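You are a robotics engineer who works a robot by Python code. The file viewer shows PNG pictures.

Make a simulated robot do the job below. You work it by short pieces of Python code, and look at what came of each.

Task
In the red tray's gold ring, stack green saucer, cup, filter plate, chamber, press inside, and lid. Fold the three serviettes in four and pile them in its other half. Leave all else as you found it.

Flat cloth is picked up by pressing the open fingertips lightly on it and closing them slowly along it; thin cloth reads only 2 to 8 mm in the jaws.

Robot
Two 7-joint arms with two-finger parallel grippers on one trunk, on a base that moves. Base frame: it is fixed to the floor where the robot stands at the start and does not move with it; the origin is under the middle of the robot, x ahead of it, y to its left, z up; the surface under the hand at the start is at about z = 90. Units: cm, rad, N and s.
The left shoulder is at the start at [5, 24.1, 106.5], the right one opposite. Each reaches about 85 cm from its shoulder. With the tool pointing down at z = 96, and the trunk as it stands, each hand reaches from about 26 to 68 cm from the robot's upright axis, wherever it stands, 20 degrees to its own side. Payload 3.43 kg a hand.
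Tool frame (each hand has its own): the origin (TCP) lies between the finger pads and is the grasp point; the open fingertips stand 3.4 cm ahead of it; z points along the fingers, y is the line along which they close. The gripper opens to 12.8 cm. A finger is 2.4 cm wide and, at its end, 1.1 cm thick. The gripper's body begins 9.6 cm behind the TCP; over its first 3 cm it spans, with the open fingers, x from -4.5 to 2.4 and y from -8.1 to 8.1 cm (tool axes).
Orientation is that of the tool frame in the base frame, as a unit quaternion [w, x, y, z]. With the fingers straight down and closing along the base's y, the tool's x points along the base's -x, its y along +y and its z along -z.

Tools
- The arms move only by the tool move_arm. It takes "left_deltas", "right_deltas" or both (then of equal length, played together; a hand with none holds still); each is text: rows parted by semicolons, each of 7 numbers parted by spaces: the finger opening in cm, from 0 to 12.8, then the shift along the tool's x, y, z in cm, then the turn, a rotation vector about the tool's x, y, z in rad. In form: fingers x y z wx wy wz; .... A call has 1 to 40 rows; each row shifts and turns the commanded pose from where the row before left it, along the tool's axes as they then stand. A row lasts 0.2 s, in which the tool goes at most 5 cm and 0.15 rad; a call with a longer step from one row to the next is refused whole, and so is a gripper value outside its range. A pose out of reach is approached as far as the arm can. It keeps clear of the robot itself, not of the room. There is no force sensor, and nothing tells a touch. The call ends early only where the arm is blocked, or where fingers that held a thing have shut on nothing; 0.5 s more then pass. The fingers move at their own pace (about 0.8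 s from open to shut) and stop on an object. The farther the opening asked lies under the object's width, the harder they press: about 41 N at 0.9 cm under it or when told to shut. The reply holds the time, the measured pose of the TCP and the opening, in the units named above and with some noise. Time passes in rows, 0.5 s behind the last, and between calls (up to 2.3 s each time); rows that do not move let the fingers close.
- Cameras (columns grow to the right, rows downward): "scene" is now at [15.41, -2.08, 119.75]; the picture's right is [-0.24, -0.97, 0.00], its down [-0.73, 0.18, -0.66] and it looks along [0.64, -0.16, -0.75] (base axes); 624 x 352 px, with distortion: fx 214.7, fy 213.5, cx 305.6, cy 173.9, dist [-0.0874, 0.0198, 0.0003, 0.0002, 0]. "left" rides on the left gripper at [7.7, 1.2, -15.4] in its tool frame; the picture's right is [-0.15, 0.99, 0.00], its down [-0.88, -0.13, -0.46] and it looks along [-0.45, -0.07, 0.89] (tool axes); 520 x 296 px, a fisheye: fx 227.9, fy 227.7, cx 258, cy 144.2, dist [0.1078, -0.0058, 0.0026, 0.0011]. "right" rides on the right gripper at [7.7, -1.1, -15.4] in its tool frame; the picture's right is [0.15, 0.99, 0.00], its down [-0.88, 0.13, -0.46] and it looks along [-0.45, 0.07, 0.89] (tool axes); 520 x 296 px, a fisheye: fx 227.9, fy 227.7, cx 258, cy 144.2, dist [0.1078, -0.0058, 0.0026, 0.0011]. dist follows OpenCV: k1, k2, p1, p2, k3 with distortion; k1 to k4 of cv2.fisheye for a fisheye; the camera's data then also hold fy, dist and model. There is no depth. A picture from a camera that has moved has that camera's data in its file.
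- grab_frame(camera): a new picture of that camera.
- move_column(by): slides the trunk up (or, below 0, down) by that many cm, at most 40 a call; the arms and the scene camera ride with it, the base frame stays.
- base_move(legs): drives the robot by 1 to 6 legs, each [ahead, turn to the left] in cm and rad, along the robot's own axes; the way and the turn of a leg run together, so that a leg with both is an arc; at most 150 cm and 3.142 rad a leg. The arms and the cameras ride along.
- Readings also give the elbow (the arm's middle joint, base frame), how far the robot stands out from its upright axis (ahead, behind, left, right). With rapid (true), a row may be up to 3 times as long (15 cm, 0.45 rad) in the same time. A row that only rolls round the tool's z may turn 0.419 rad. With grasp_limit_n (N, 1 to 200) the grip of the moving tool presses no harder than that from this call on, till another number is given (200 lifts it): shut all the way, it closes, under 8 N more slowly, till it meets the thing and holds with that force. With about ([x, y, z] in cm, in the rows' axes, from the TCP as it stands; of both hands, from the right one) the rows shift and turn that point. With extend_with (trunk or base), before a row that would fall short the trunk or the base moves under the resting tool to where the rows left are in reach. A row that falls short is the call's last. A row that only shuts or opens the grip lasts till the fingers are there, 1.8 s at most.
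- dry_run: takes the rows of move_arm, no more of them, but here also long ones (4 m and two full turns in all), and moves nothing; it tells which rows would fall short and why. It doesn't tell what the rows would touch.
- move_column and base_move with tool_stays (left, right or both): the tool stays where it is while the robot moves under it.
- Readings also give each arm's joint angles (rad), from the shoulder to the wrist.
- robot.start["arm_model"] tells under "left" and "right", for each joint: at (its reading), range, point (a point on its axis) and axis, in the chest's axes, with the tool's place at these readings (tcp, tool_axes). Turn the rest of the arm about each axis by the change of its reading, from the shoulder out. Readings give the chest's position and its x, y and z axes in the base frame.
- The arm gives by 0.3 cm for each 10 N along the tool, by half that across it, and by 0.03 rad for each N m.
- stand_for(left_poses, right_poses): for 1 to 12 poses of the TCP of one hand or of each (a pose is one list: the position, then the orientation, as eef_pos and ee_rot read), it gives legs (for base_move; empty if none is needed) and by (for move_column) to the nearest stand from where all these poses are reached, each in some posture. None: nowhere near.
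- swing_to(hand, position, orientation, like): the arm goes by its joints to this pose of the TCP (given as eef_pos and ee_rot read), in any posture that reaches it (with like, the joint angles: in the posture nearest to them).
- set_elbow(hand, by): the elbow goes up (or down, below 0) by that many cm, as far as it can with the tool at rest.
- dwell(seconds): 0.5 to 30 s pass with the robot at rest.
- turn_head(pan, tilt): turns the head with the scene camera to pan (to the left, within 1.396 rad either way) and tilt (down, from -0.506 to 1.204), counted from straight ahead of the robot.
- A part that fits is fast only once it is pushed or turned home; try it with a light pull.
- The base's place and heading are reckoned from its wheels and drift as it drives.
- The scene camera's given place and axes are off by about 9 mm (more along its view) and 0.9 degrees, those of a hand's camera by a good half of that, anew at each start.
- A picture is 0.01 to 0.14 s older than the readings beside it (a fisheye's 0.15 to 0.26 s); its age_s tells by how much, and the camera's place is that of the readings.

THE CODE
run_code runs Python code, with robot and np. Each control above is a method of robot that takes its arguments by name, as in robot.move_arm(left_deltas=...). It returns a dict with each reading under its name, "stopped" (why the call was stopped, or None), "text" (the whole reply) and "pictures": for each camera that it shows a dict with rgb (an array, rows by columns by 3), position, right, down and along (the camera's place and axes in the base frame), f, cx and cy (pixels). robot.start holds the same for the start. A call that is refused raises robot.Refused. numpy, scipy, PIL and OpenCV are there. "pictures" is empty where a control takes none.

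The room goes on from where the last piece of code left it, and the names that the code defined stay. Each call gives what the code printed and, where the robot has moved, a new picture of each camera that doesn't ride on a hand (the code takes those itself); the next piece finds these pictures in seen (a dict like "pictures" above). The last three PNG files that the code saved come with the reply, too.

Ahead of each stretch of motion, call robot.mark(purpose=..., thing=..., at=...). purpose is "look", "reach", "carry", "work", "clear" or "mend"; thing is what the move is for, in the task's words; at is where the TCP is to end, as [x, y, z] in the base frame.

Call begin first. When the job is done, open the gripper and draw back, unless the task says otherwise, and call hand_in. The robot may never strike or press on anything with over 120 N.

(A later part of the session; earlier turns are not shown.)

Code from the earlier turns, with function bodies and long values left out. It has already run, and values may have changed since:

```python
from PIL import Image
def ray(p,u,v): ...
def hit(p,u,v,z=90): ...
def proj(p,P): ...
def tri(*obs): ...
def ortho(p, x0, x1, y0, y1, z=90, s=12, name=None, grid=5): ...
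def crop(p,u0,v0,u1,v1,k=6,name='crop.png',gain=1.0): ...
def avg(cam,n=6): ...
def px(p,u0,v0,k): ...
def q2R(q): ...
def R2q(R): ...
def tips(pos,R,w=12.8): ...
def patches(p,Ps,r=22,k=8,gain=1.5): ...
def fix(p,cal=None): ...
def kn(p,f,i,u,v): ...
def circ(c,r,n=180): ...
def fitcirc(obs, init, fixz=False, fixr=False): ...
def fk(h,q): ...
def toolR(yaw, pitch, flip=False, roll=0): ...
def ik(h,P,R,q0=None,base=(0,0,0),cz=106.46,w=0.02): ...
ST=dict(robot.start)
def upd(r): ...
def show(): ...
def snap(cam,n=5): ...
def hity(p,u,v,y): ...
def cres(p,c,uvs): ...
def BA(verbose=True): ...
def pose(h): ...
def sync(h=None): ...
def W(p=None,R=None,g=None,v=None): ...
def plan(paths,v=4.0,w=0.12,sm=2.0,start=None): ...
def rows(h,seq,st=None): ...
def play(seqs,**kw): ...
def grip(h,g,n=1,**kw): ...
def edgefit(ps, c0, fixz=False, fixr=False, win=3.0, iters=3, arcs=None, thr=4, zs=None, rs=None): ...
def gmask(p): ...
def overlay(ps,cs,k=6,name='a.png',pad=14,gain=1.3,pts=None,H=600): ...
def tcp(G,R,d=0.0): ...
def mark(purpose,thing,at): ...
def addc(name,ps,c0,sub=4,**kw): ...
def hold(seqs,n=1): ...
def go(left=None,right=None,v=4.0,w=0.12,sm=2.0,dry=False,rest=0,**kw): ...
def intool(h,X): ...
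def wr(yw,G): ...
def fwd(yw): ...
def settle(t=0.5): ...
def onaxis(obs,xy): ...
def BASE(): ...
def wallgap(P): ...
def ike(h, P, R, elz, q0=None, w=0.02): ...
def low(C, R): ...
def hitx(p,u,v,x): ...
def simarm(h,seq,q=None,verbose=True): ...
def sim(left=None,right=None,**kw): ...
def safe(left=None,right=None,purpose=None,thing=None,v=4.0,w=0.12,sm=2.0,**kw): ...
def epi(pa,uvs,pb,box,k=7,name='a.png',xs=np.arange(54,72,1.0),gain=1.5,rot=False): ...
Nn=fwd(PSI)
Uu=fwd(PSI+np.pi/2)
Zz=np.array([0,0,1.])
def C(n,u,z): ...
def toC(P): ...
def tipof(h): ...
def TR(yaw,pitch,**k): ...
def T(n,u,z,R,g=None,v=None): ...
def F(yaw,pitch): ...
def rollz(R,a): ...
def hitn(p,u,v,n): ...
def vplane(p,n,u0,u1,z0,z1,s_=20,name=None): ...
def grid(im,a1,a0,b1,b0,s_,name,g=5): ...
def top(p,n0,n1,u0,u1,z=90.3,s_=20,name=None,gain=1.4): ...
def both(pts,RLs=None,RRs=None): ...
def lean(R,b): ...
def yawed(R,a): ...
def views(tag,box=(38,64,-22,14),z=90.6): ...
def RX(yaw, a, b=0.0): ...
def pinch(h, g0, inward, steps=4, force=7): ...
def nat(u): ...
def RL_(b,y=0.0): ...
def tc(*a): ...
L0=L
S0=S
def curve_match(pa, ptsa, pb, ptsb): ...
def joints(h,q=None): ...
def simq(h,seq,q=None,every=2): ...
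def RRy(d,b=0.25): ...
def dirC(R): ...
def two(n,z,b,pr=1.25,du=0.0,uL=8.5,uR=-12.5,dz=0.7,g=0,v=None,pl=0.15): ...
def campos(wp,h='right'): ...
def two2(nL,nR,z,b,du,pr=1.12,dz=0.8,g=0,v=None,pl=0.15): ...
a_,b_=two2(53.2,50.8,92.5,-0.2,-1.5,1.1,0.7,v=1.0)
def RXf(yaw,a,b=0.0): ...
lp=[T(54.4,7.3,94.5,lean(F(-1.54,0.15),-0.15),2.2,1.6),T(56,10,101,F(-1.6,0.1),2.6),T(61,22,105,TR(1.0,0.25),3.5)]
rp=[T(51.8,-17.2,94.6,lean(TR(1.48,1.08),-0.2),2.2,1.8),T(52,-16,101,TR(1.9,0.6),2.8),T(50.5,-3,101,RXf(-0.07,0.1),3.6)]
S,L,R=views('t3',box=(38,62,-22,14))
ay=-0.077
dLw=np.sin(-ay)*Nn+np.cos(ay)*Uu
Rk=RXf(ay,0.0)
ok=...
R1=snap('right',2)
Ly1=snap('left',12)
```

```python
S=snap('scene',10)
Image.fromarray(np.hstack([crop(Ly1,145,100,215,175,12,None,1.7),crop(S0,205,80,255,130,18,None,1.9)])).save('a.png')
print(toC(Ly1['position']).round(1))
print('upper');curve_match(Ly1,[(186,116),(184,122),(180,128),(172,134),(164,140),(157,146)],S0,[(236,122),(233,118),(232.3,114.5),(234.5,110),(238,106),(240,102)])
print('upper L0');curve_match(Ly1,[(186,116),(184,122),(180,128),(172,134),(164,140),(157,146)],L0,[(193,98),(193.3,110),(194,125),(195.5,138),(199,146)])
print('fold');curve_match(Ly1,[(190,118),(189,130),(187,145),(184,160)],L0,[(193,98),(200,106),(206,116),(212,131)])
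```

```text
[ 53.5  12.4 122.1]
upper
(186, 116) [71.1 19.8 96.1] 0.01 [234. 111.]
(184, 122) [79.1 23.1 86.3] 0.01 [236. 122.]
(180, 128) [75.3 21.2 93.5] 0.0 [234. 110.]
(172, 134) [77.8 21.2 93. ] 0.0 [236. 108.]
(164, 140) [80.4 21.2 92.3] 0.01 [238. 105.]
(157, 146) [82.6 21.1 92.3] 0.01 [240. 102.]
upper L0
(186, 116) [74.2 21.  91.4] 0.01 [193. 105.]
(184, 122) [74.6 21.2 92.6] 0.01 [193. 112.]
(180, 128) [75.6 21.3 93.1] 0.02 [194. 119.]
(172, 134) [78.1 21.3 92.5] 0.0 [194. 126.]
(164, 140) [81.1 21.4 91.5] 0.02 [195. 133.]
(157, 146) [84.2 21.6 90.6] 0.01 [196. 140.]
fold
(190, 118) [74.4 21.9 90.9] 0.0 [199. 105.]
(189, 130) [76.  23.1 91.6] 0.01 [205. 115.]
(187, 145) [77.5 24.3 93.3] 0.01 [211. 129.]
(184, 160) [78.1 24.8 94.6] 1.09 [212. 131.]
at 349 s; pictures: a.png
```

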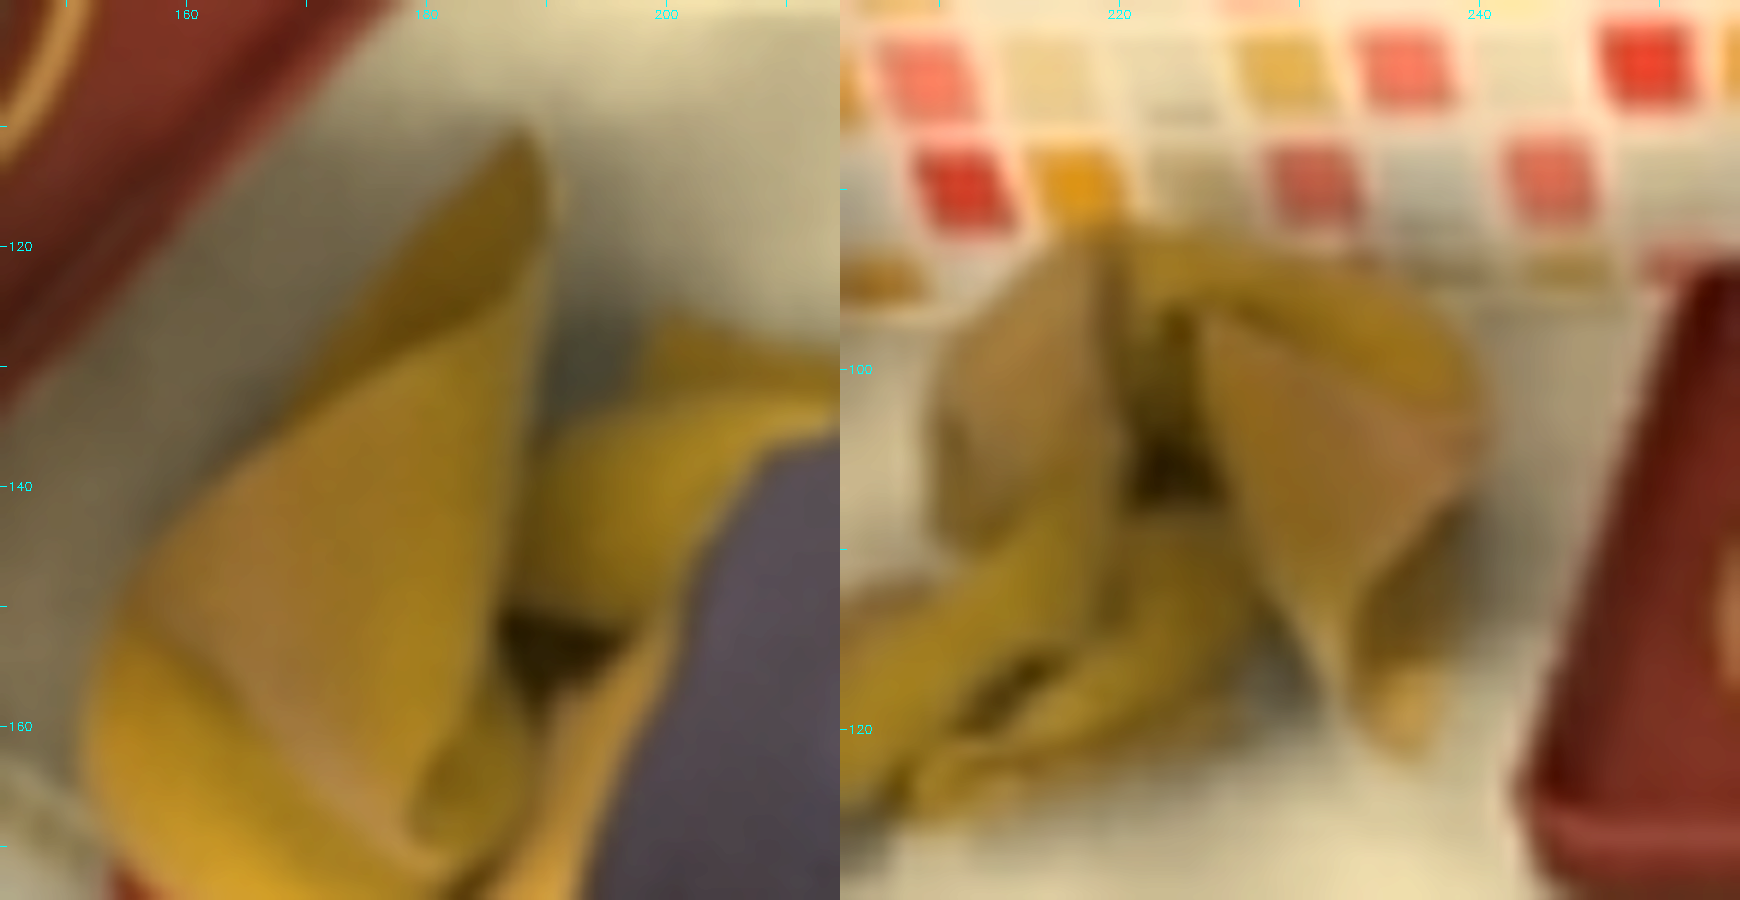

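```python
Rk=RXf(ay,0.0)
rp=[T(50.4,1.5,99.5,RXf(ay,0.06),2.5),T(50.3,7.2,96,Rk,2.5),T(50.3,8.6,92.6,Rk,2.5),T(50.3,8.6,90.08,Rk,2.5,1.5)]
for Rw,pos in [(F(-0.1,0.45),(67,29,103)),(F(0.1,0.45),(67,29,103)),(lean(TR(2.4,0),0.35),(66,30,103))]:
    lp=[T(64,27,105,lean(TR(1.6,0),0.25),3.0),T(66,29,104,lean(TR(2.2,0),0.33),3.0),T(*pos,Rw,3.0),T(*pos,Rw,3.0)]
    sim(lp,rp,w=0.135);go(lp,rp,w=0.135,dry=True)
```

```text
left maxerr 0.01 gap min 12.1 end 12.1 elbow [ 41.  38. 126.] q [ 1.89  0.73 -1.81  1.27 -1.53  1.2   0.45] margins [1.03 0.78 0.74 1.04 1.33 0.36 1.54]
right maxerr 0.02 gap min 71.8 end 71.8 elbow [ 39. -22. 123.] q [ 1.76 -0.19 -1.97  0.96 -1.16  1.33  1.15] margins [0.99 0.21 0.6  0.93 1.7  0.59 1.85]
20 rows: every row is in reach
left maxerr 0.01 gap min 13.2 end 13.2 elbow [ 41.  36. 126.] q [ 1.91  0.69 -1.85  1.29 -1.59  1.24  0.71] margins [1.03 0.78 0.72 1.04 1.27 0.36 1.54]
right maxerr 0.02 gap min 71.8 end 71.8 elbow [ 39. -22. 123.] q [ 1.76 -0.19 -1.97  0.96 -1.16  1.33  1.15] margins [0.99 0.21 0.6  0.93 1.7  0.59 1.85]
21 rows: every row is in reach
left maxerr 0.03 gap min 13.5 end 13.5 elbow [ 42.  36. 126.] q [ 1.89  0.68 -1.81  1.18 -1.49  1.32 -0.25] margins [1.03 0.78 0.74 1.04 1.37 0.36 1.54]
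right maxerr 0.02 gap min 71.8 end 71.8 elbow [ 39. -22. 123.] q [ 1.76 -0.19 -1.97  0.96 -1.16  1.33  1.15] margins [0.99 0.21 0.6  0.93 1.7  0.6  1.85]
15 rows: every row is in reach
at 349 s; pictures: scene
```

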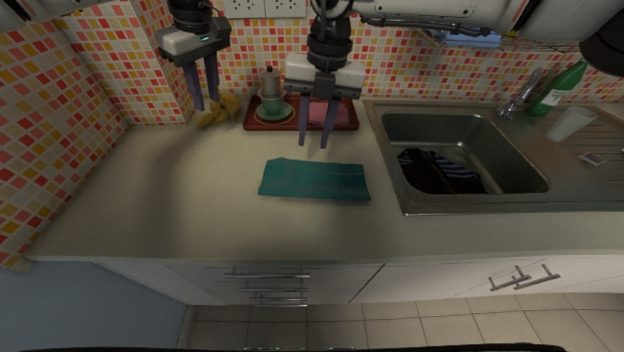

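```python
Rw=F(0.05,0.45);pos=(67,28.5,103)
lp=[T(64,26.5,105,lean(TR(1.65,0),0.25),3.0),T(66,28.5,104,lean(TR(2.45,0),0.35),3.0),T(*pos,Rw,3.0),T(*pos,Rw,3.0)]
ok=safe(lp,rp,purpose='reach',thing='teal serviette',v=3.2,w=0.135,rest=1)
R1=snap('right',2)
if ok: pinch('right',2.5,-dLw,steps=3,force=15)
R2=snap('right',4);S=snap('scene',6)
Image.fromarray(np.hstack([crop(p,140,0,380,210,4,None,1.6) for p in (R1,R2)])).save('c.png')
_=crop(S,245,135,345,215,10,'a.png',1.6)
```

```text
left maxerr 0.01 gap min 13.1 end 13.1 elbow [ 41.  37. 126.] q [ 1.9   0.69 -1.84  1.29 -1.58  1.23  0.66] margins [1.03 0.78 0.72 1.04 1.28 0.36 1.54]
right maxerr 0.02 gap min 71.8 end 71.8 elbow [ 39. -22. 123.] q [ 1.76 -0.19 -1.97  0.96 -1.16  1.33  1.15] margins [0.99 0.21 0.6  0.93 1.7  0.59 1.85]
21 rows: every row is in reach
left n 22 at [ 75.72  17.9  106.02] err [-0.13  0.1  -0.04] rot err 0.007 w 2.96 elbow [41.6, 36.6, 125.9]
right n 22 at [58.19  0.2  93.55] err [0.07 0.02 0.07] rot err 0.006 w 2.51 elbow [39.3, -22.4, 123.2]
right n 7 at [58.05 -0.77 93.58] err [0.14 0.02 0.1 ] rot err 0.008 w 0.19 elbow [39.3, -23.5, 123.5]
at 356 s; pictures: scene, c.png, a.png
```

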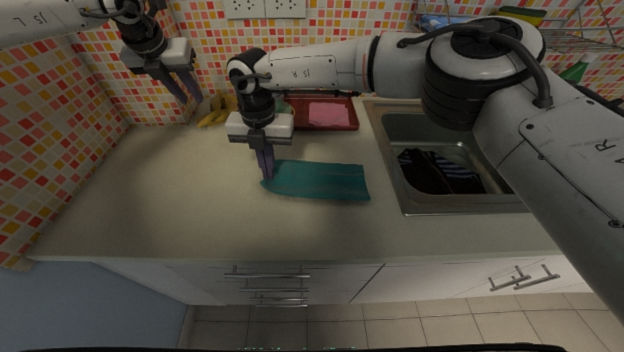

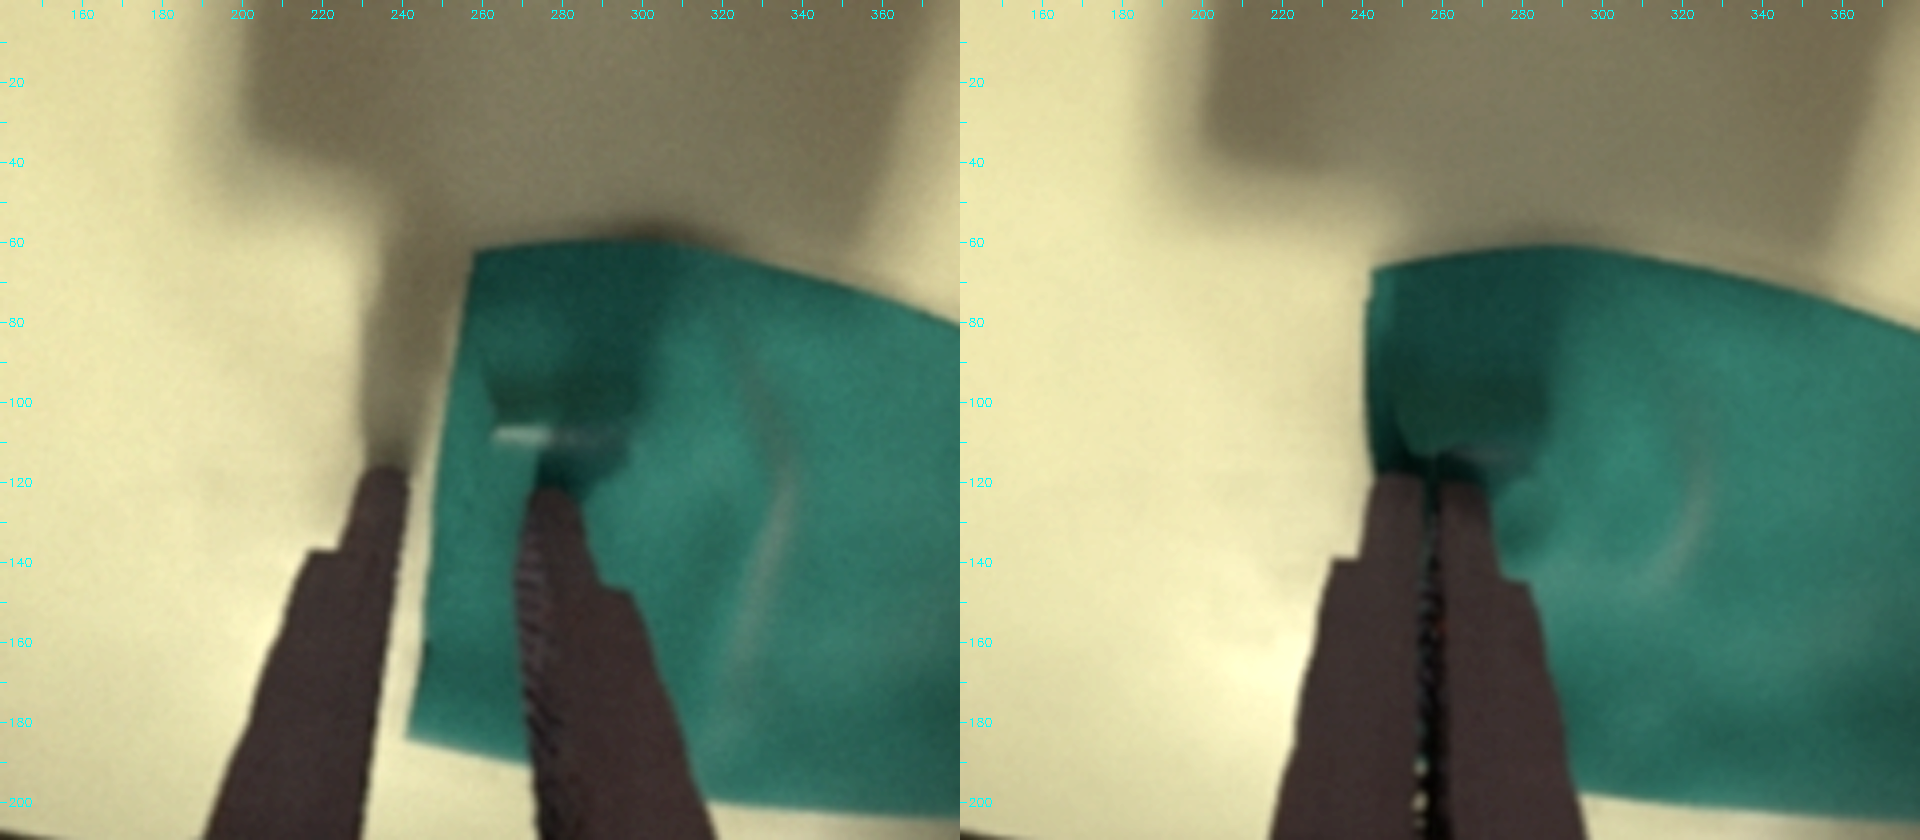

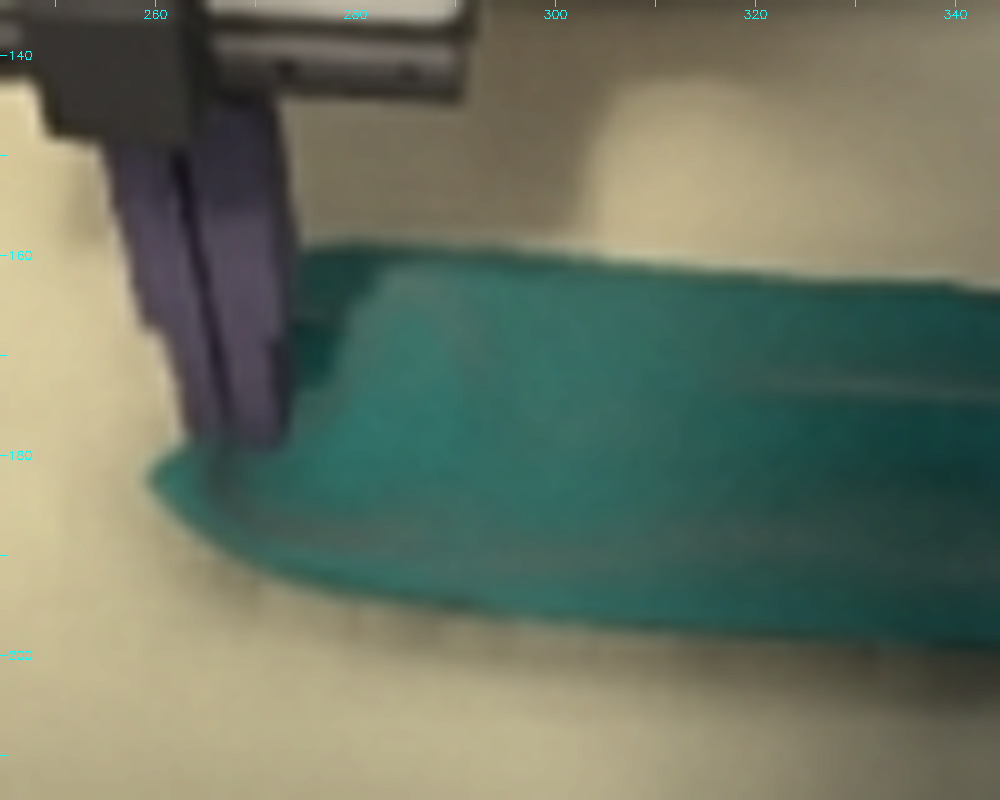

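```python
Rp_=RXf(ay,-0.058)
mark('mend','teal serviette',tcp(C(50.3,8.0,89.98),Rp_))
go(right=[T(50.2,7.6,90.9,Rk,0.0,1.0)],sm=1)
grip('right',4.0,n=1)
R1=snap('right',4);S=snap('scene',4)
Image.fromarray(np.hstack([crop(R1,140,0,380,210,4,None,1.6),crop(S,245,135,345,219,10,None,1.6)])).save('c.png')
_=top(R1,42,58,0,13,90.3,50,'b.png',1.7)
```

```text
right n 2 at [57.97 -0.76 94.14] err [ 0.08  0.03 -0.16] rot err 0.002 w 0.23 elbow [39.3, -23.6, 123.8]
right n 1 at [57.97 -0.77 94.15] err [ 0.08  0.02 -0.15] rot err 0.002 w 4.03 elbow [39.3, -23.6, 123.8]
at 357 s; pictures: scene, c.png, b.png
```

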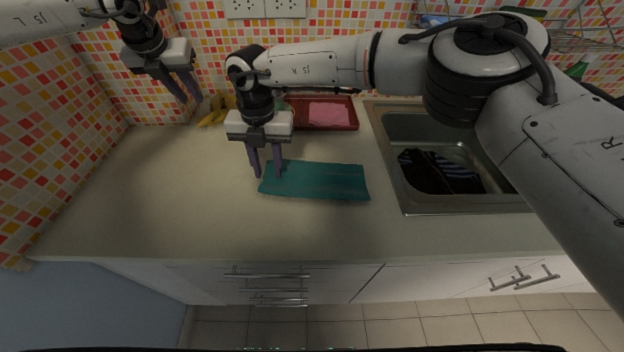

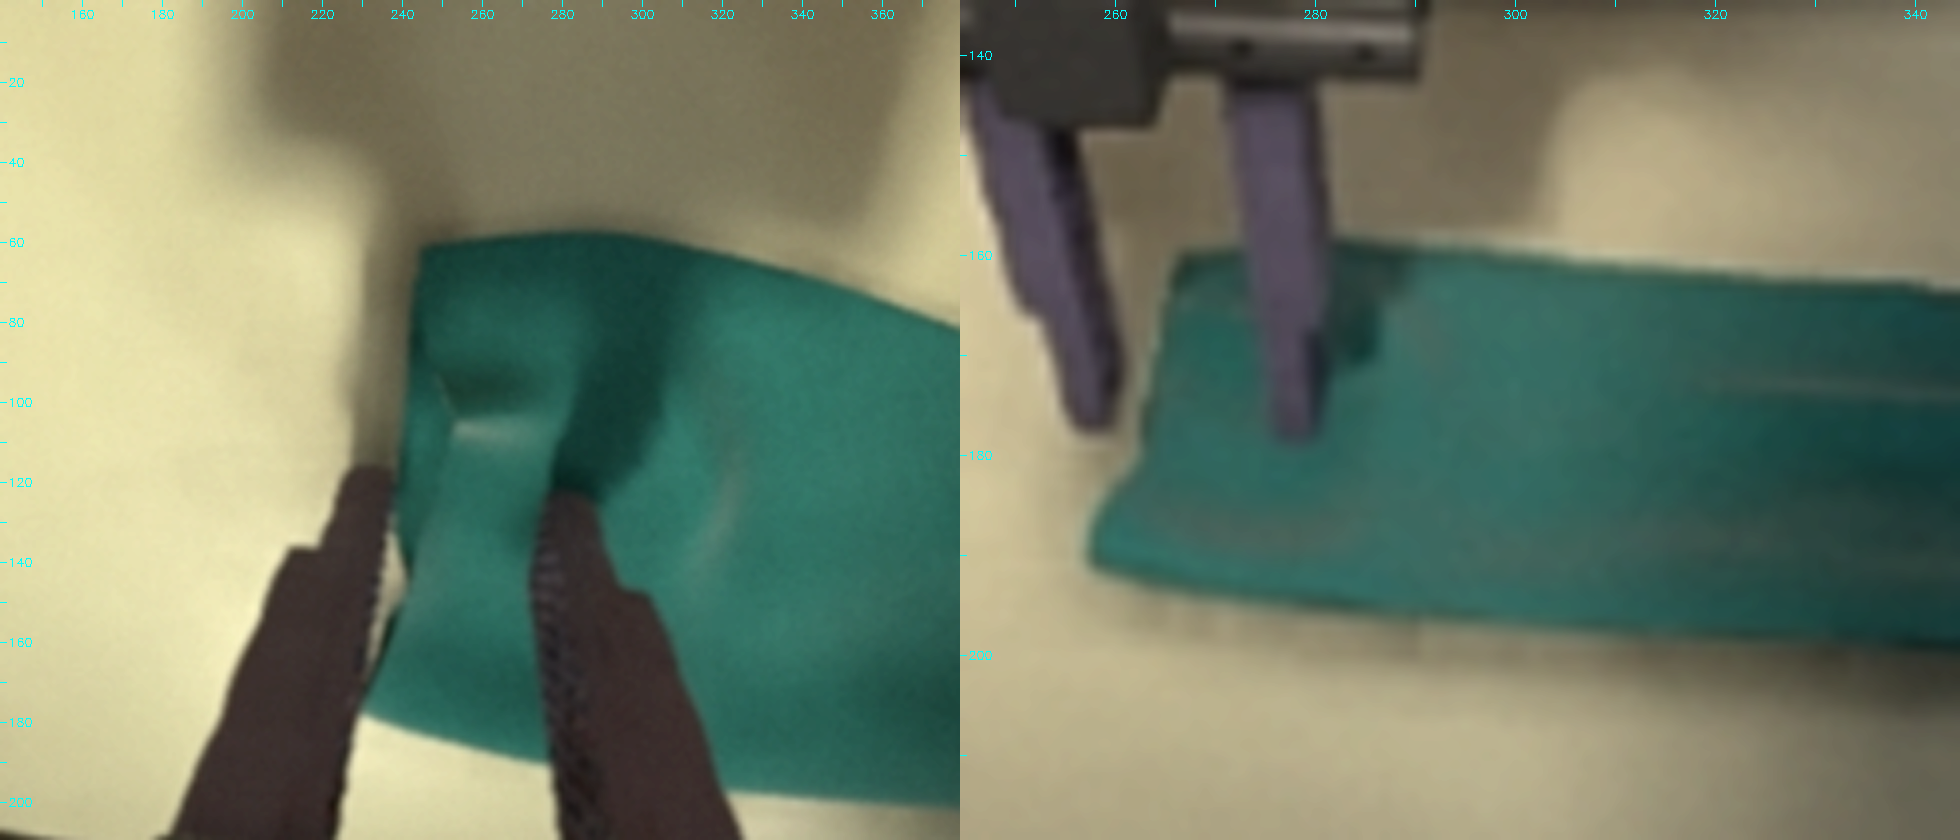

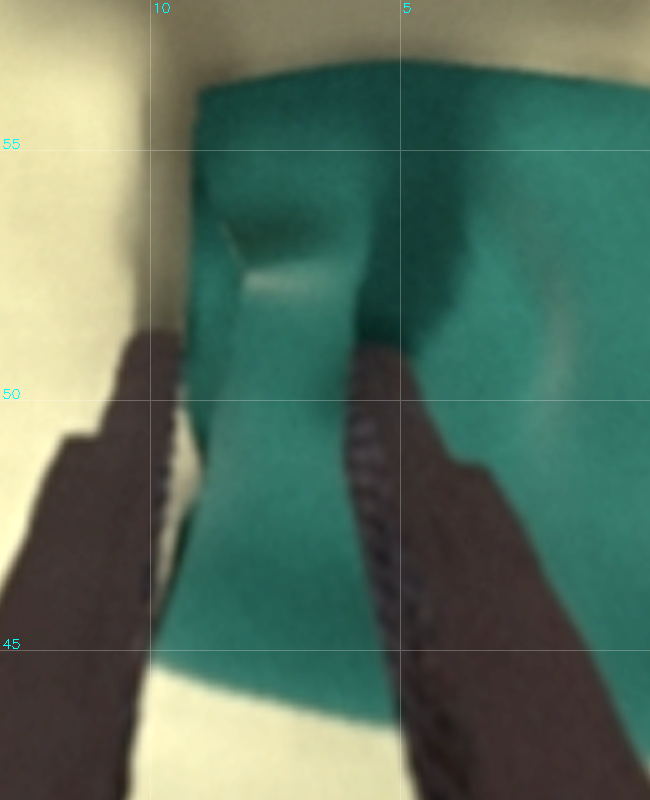

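```python
Rp_=RXf(ay,-0.065)
go(right=[T(50.2,7.9,90.8,Rp_,4.0,1.0),T(50.2,7.9,90.13,Rp_,4.0,1.0)],sm=1,rest=1)
R1=snap('right',2)
pinch('right',4.0,-dLw,steps=4,force=22)
R2=snap('right',4);S=snap('scene',6)
Image.fromarray(np.hstack([crop(p,140,0,380,210,4,None,1.6) for p in (R1,R2)])).save('c.png')
_=crop(S,245,135,385,215,10,'a.png',1.6)
```

```text
right n 4 at [58.   -0.24 93.57] err [0.03 0.04 0.05] rot err 0.004 w 4.03 elbow [39.1, -21.1, 123.0]
right n 8 at [57.69 -2.05 93.54] err [ 0.08 -0.06  0.02] rot err 0.004 w 0.23 elbow [39.2, -23.0, 124.1]
at 360 s; pictures: scene, c.png, a.png
```

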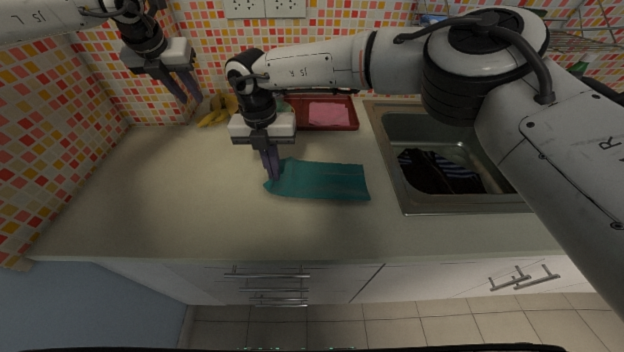

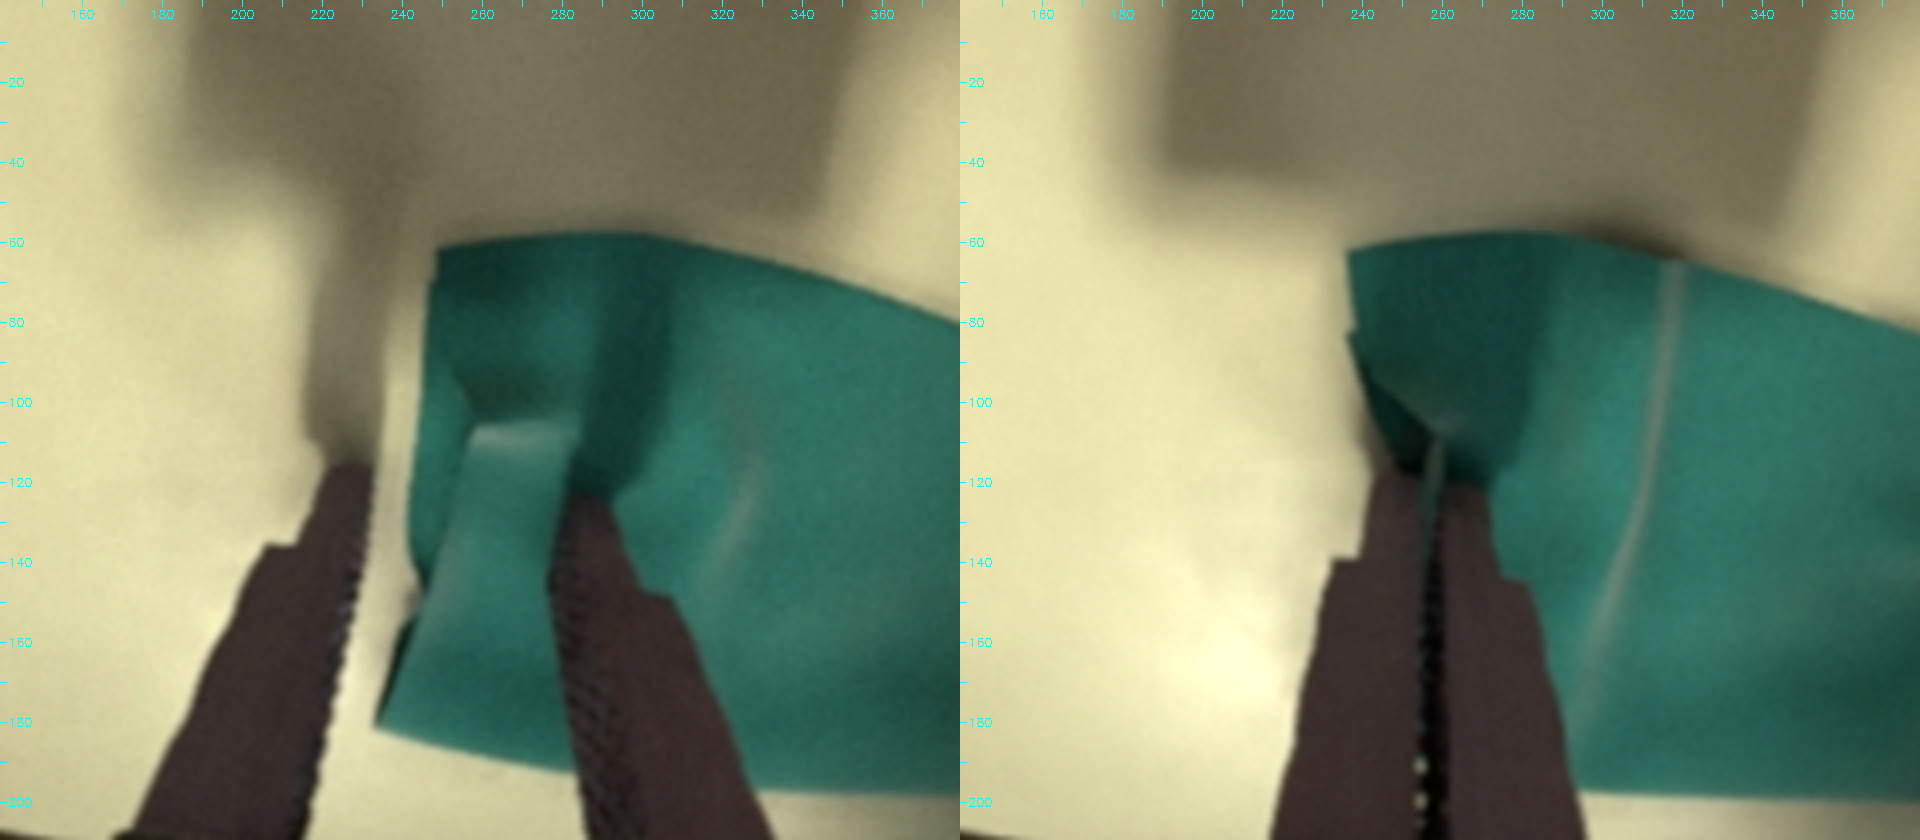

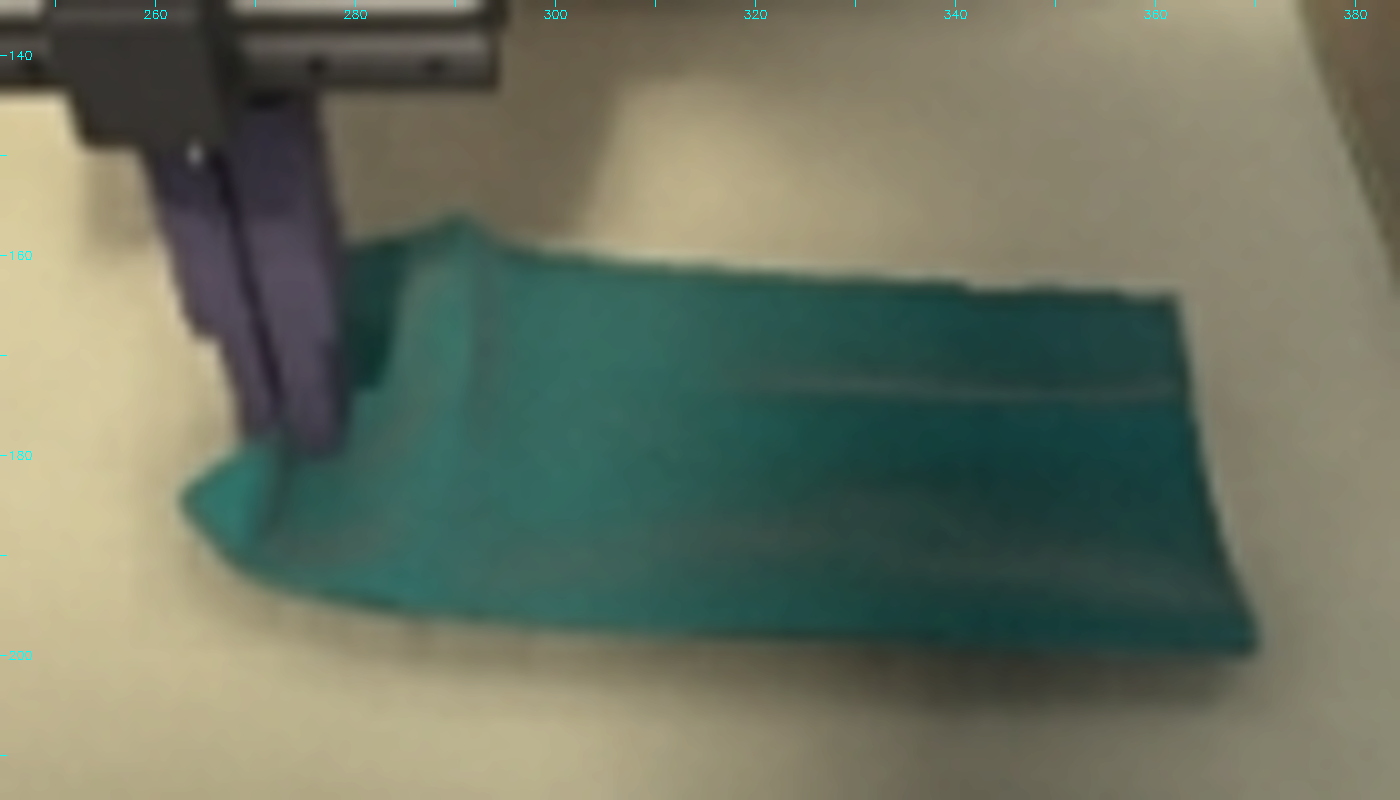

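```python
def nat(u): return 50.05+(u-6.15)*0.077
mark('work','teal serviette',tcp(C(nat(-15.3),-15.3,92.1),RXf(ay,0.6)))
go(right=[T(nat(5.6),5.6,93.6,RXf(ay,-0.03),0,1.5)],rest=1)
R2=snap('right',4);S=snap('scene',6)
Image.fromarray(np.hstack([crop(R2,160,20,380,210,4,None,1.7),crop(S,245,130,345,206,10,None,1.7)])).save('c.png')
```

```text
right n 6 at [57.57 -2.67 96.9 ] err [ 0.12 -0.02 -0.1 ] rot err 0.004 w 0.23 elbow [38.9, -24.6, 126.0]
at 361 s; pictures: scene, c.png
```

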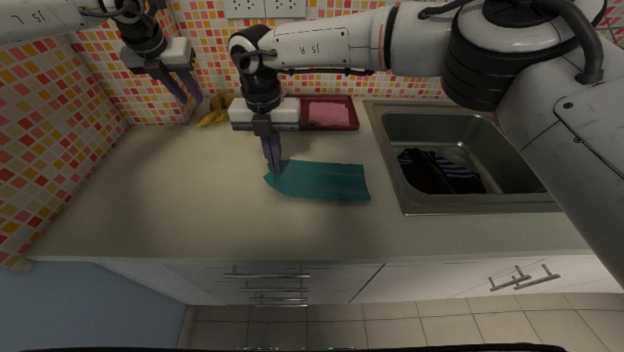

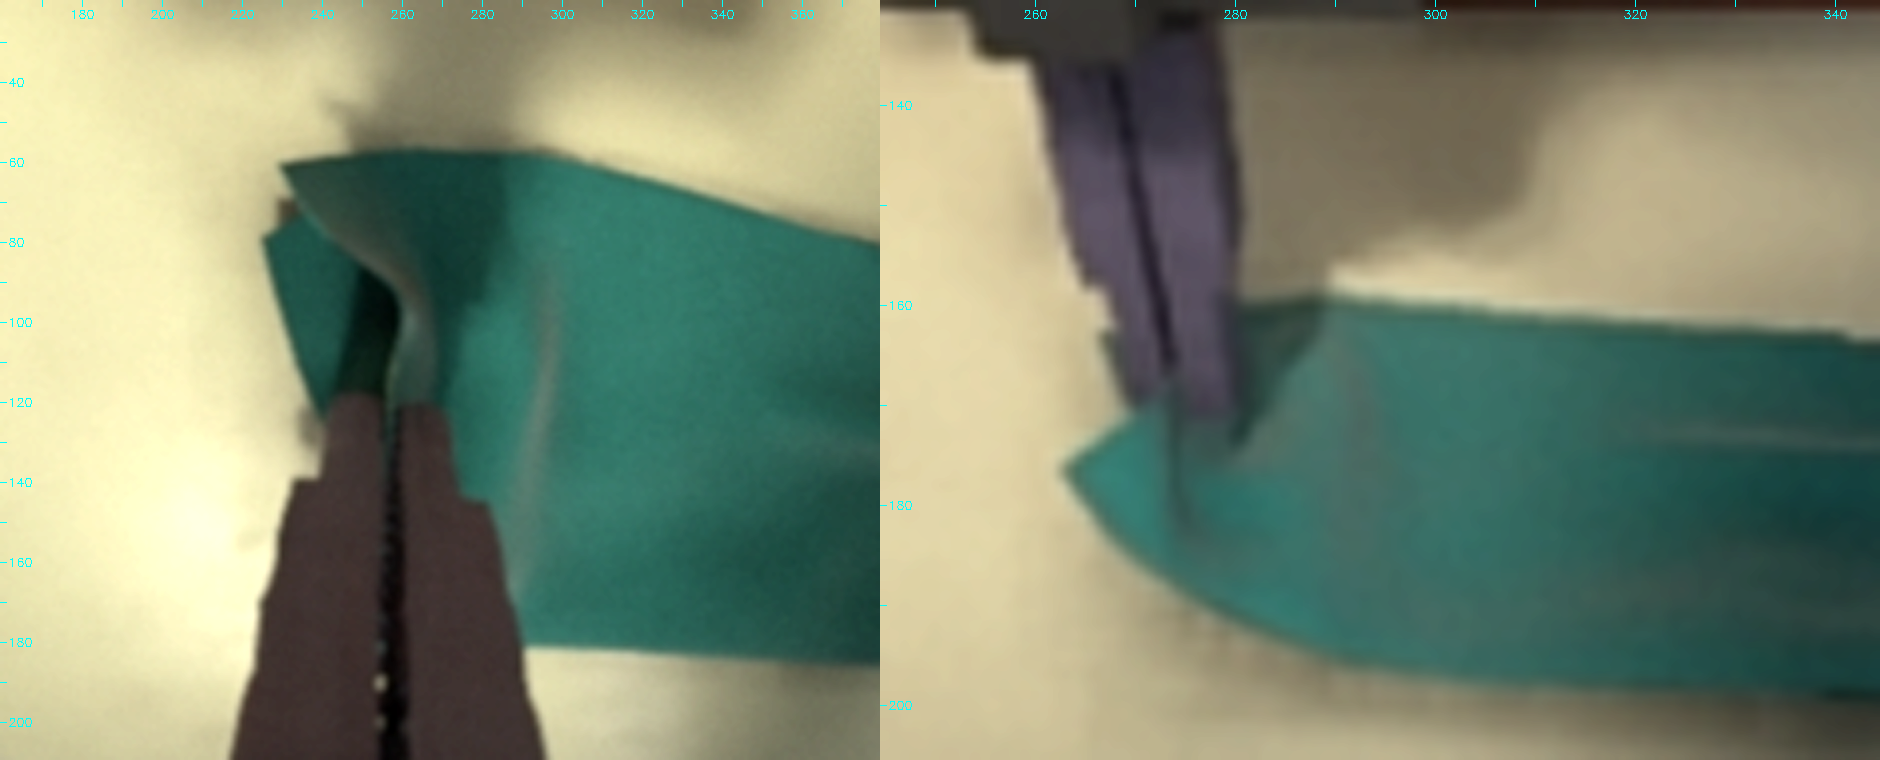

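```python
mark('mend','teal serviette',tcp(C(50.2,7.8,90.9),RXf(ay,-0.04)))
go(right=[T(50.2,7.2,92.3,RXf(ay,-0.04),0,1.5),T(50.2,7.8,91.0,RXf(ay,-0.04),0,1.2)],sm=1.5)
grip('right',4.4,n=2)
R1=snap('right',4);S=snap('scene',4)
Image.fromarray(np.hstack([crop(R1,160,20,380,210,4,None,1.7),crop(S,245,130,345,206,10,None,1.7)])).save('c.png')
_=top(R1,42,58,-2,13,90.3,50,'b.png',1.7)
```

```text
right n 5 at [58.03 -0.46 94.3 ] err [ 0.09  0.   -0.1 ] rot err 0.008 w 0.23 elbow [39.1, -22.0, 123.9]
right n 2 at [58.02 -0.48 94.28] err [ 0.08 -0.02 -0.12] rot err 0.004 w 4.45 elbow [39.1, -21.9, 123.9]
at 364 s; pictures: scene, c.png, b.png
```

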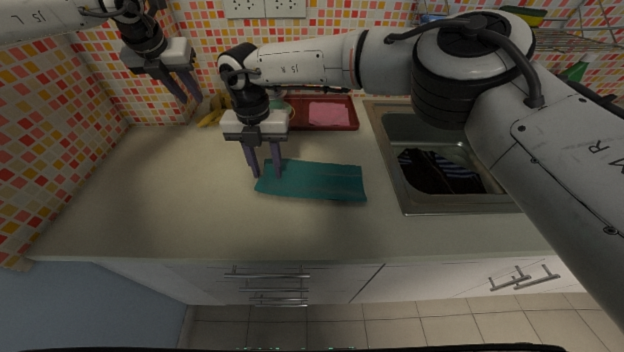

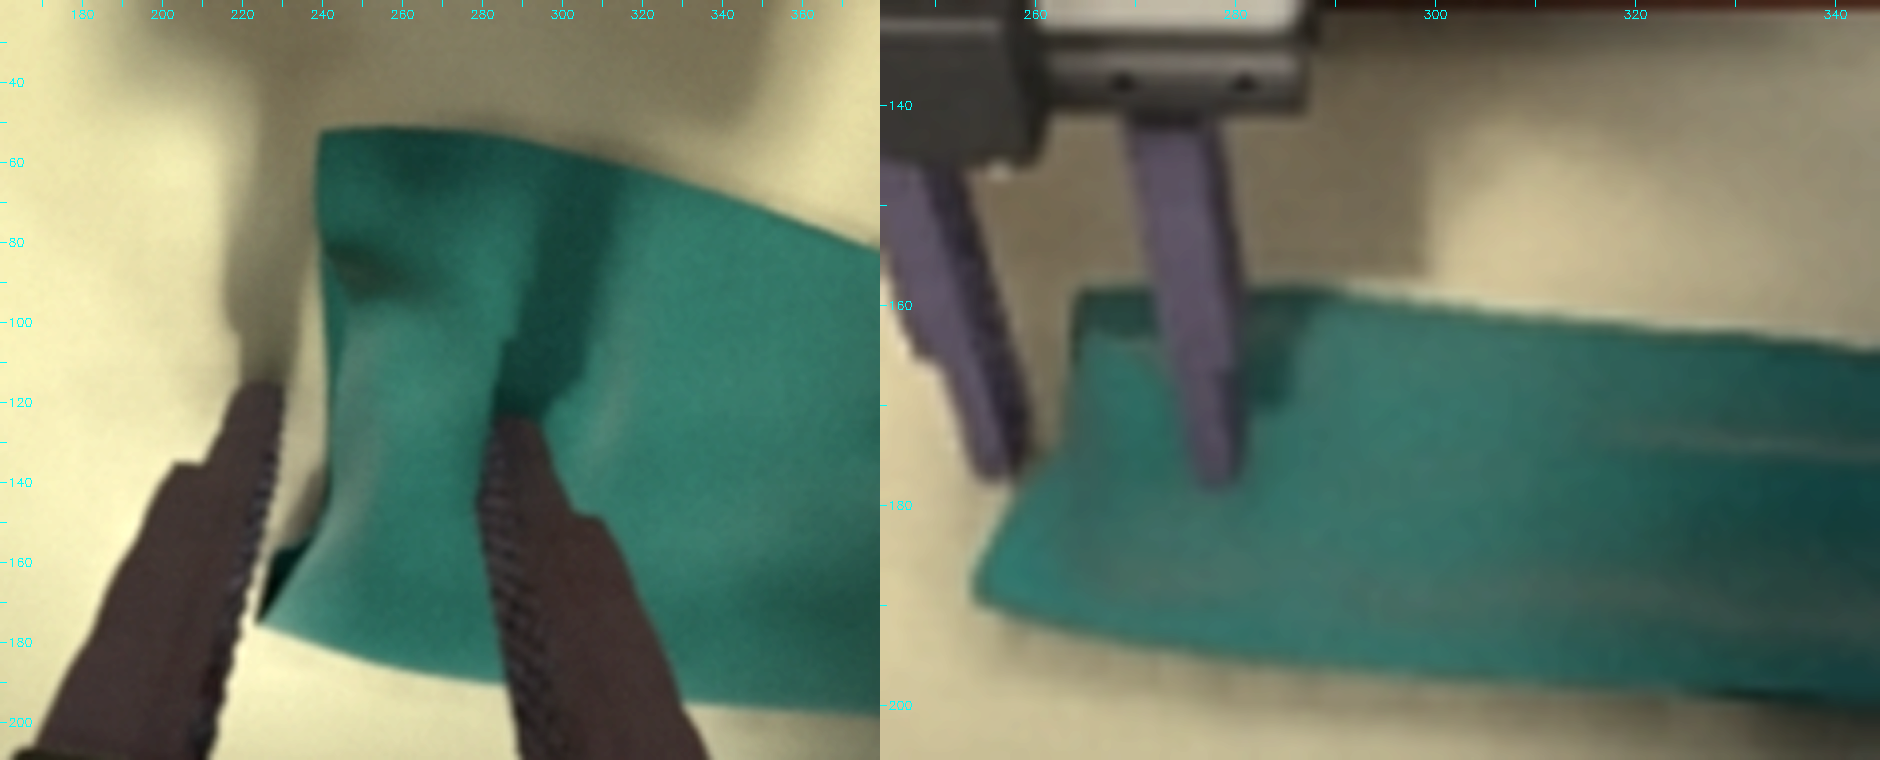

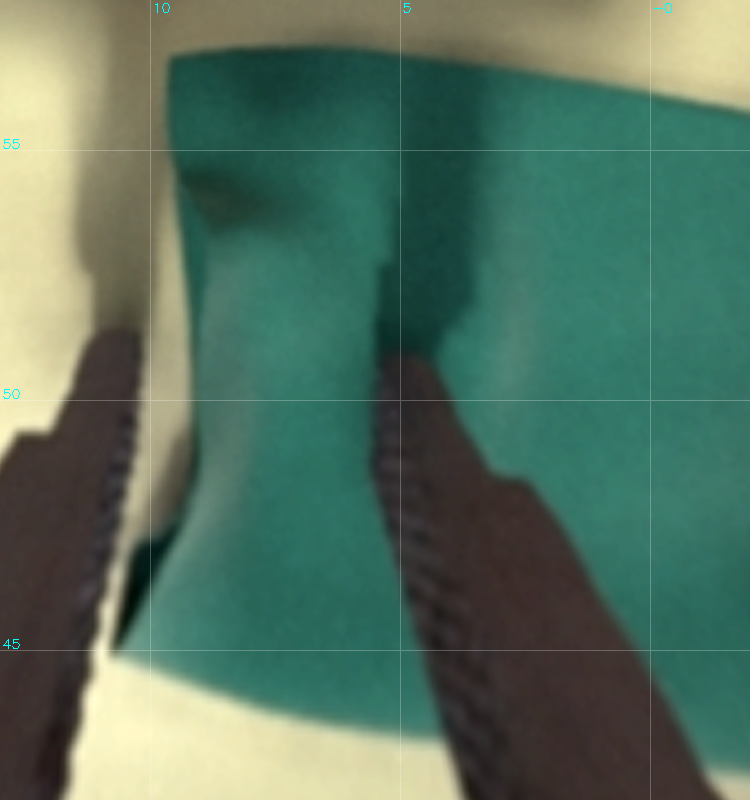

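```python
def pinch2(h,n0,u0,g0,yaw,sgn,RXfun,th=0.18,zc=89.9,force=30,steps=5):
    # (n0,u0): middle between the open tips; sgn +1: the cloth lies to the right of the edge
    tl=lambda g:-sgn*th/(max(g,0.9)+1.1)
    def at(g):
        s=-sgn*(g0-g)/2;R_=RXfun(yaw,tl(g));return tcp(C(n0+s*np.sin(-yaw),u0+s*np.cos(yaw),zc),R_),R_
    p,R_=at(g0);go(**{h:[W(p+Zz*0.7,R_,g0,1.2),W(p,R_,g0,0.8)]},sm=1,rest=1)
    gs=list(np.linspace(g0,0.9,steps+1)[1:])+[0];prev=[g0]+gs[:-1]
    seq=[(*at(gp),g) for g,gp in zip(gs,prev)]+[(*at(0.5),0)]*2
    return play({h:seq},grasp_limit_n=force)
mark('reach','teal serviette',tcp(C(50.1,7.85,89.9),RXf(ay,-0.04)))
pinch2('right',50.1,7.85,3.7,ay,1,RXf)
R2=snap('right',4);S=snap('scene',6)
Image.fromarray(np.hstack([crop(R2,160,20,380,210,4,None,1.7),crop(S,245,130,345,206,10,None,1.7)])).save('c.png')
```

```text
right n 4 at [57.95 -0.42 93.48] err [ 0.1  -0.01  0.18] rot err 0.003 w 3.65 elbow [39.2, -21.9, 123.5]
right n 8 at [57.69 -1.72 93.48] err [0.14 0.08 0.19] rot err 0.003 w 0.27 elbow [39.1, -21.9, 123.7]
at 368 s; pictures: scene, c.png
```

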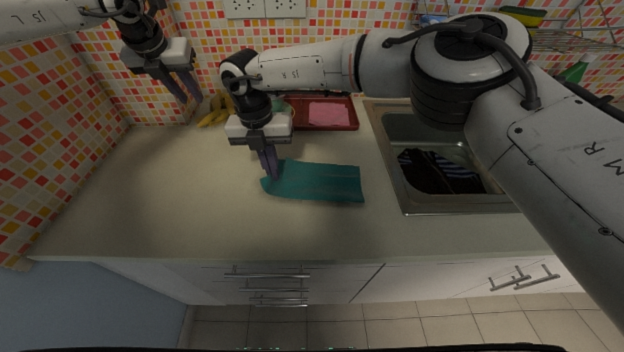

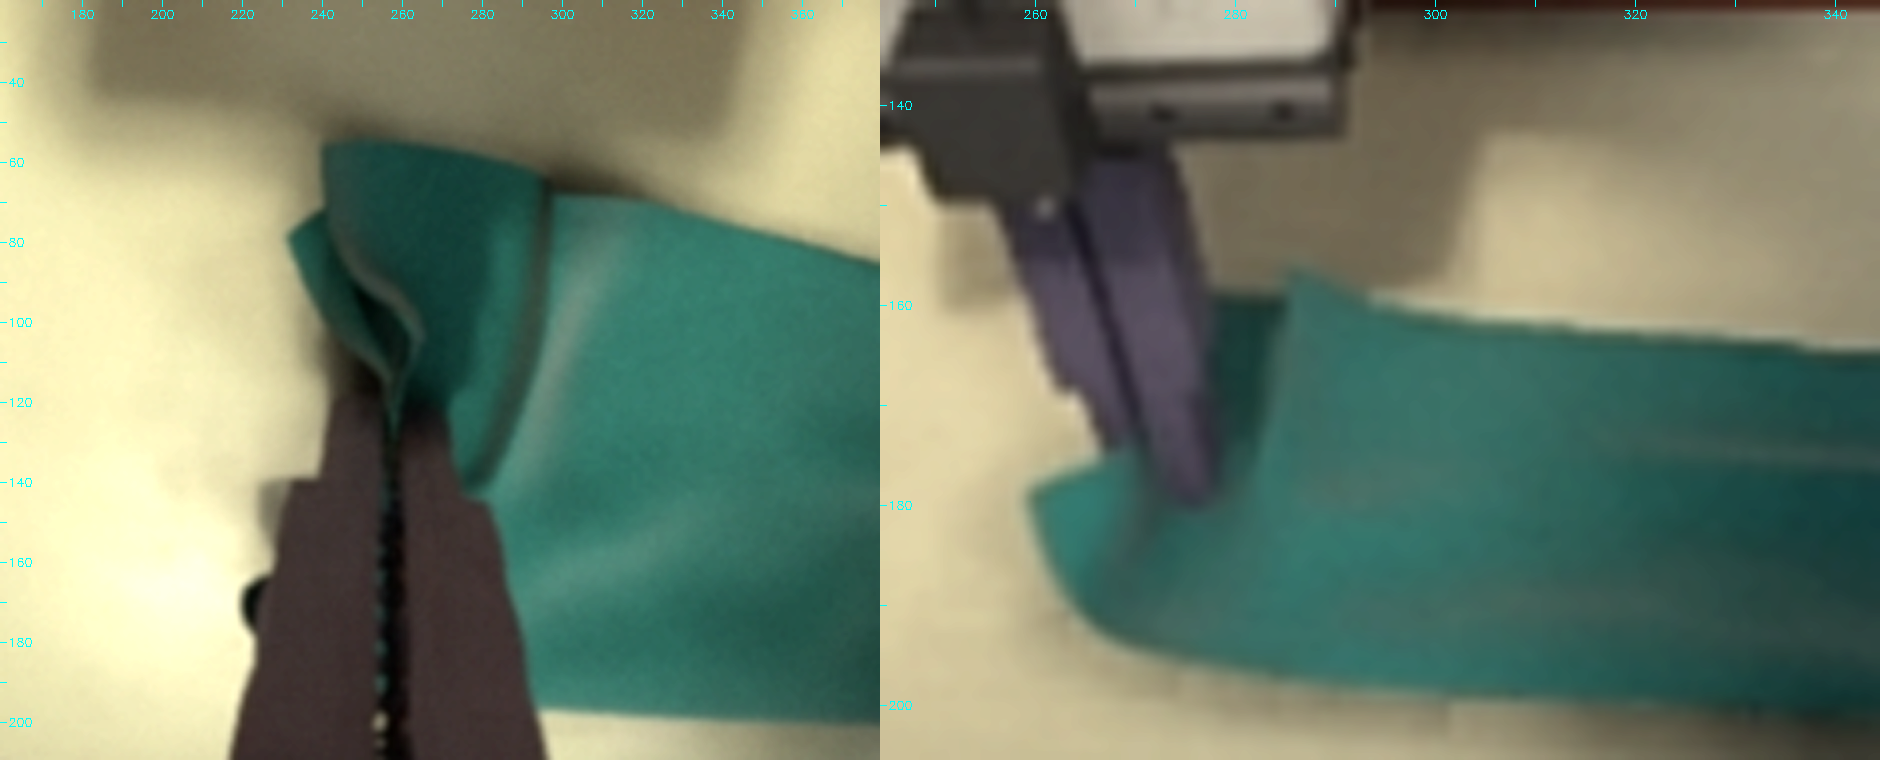

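```python
print(toC(tipof('right')).round(2),ST['right_width'])
S=snap('scene',8);R=snap('right',4)
Image.fromarray(np.hstack([top(p,38,60,-20,12,90.5,28,gain=1.7) for p in (S,R)])).save('b.png')
```

```text
[50.11  6.34 90.09] 0.27
at 368 s; pictures: b.png
```

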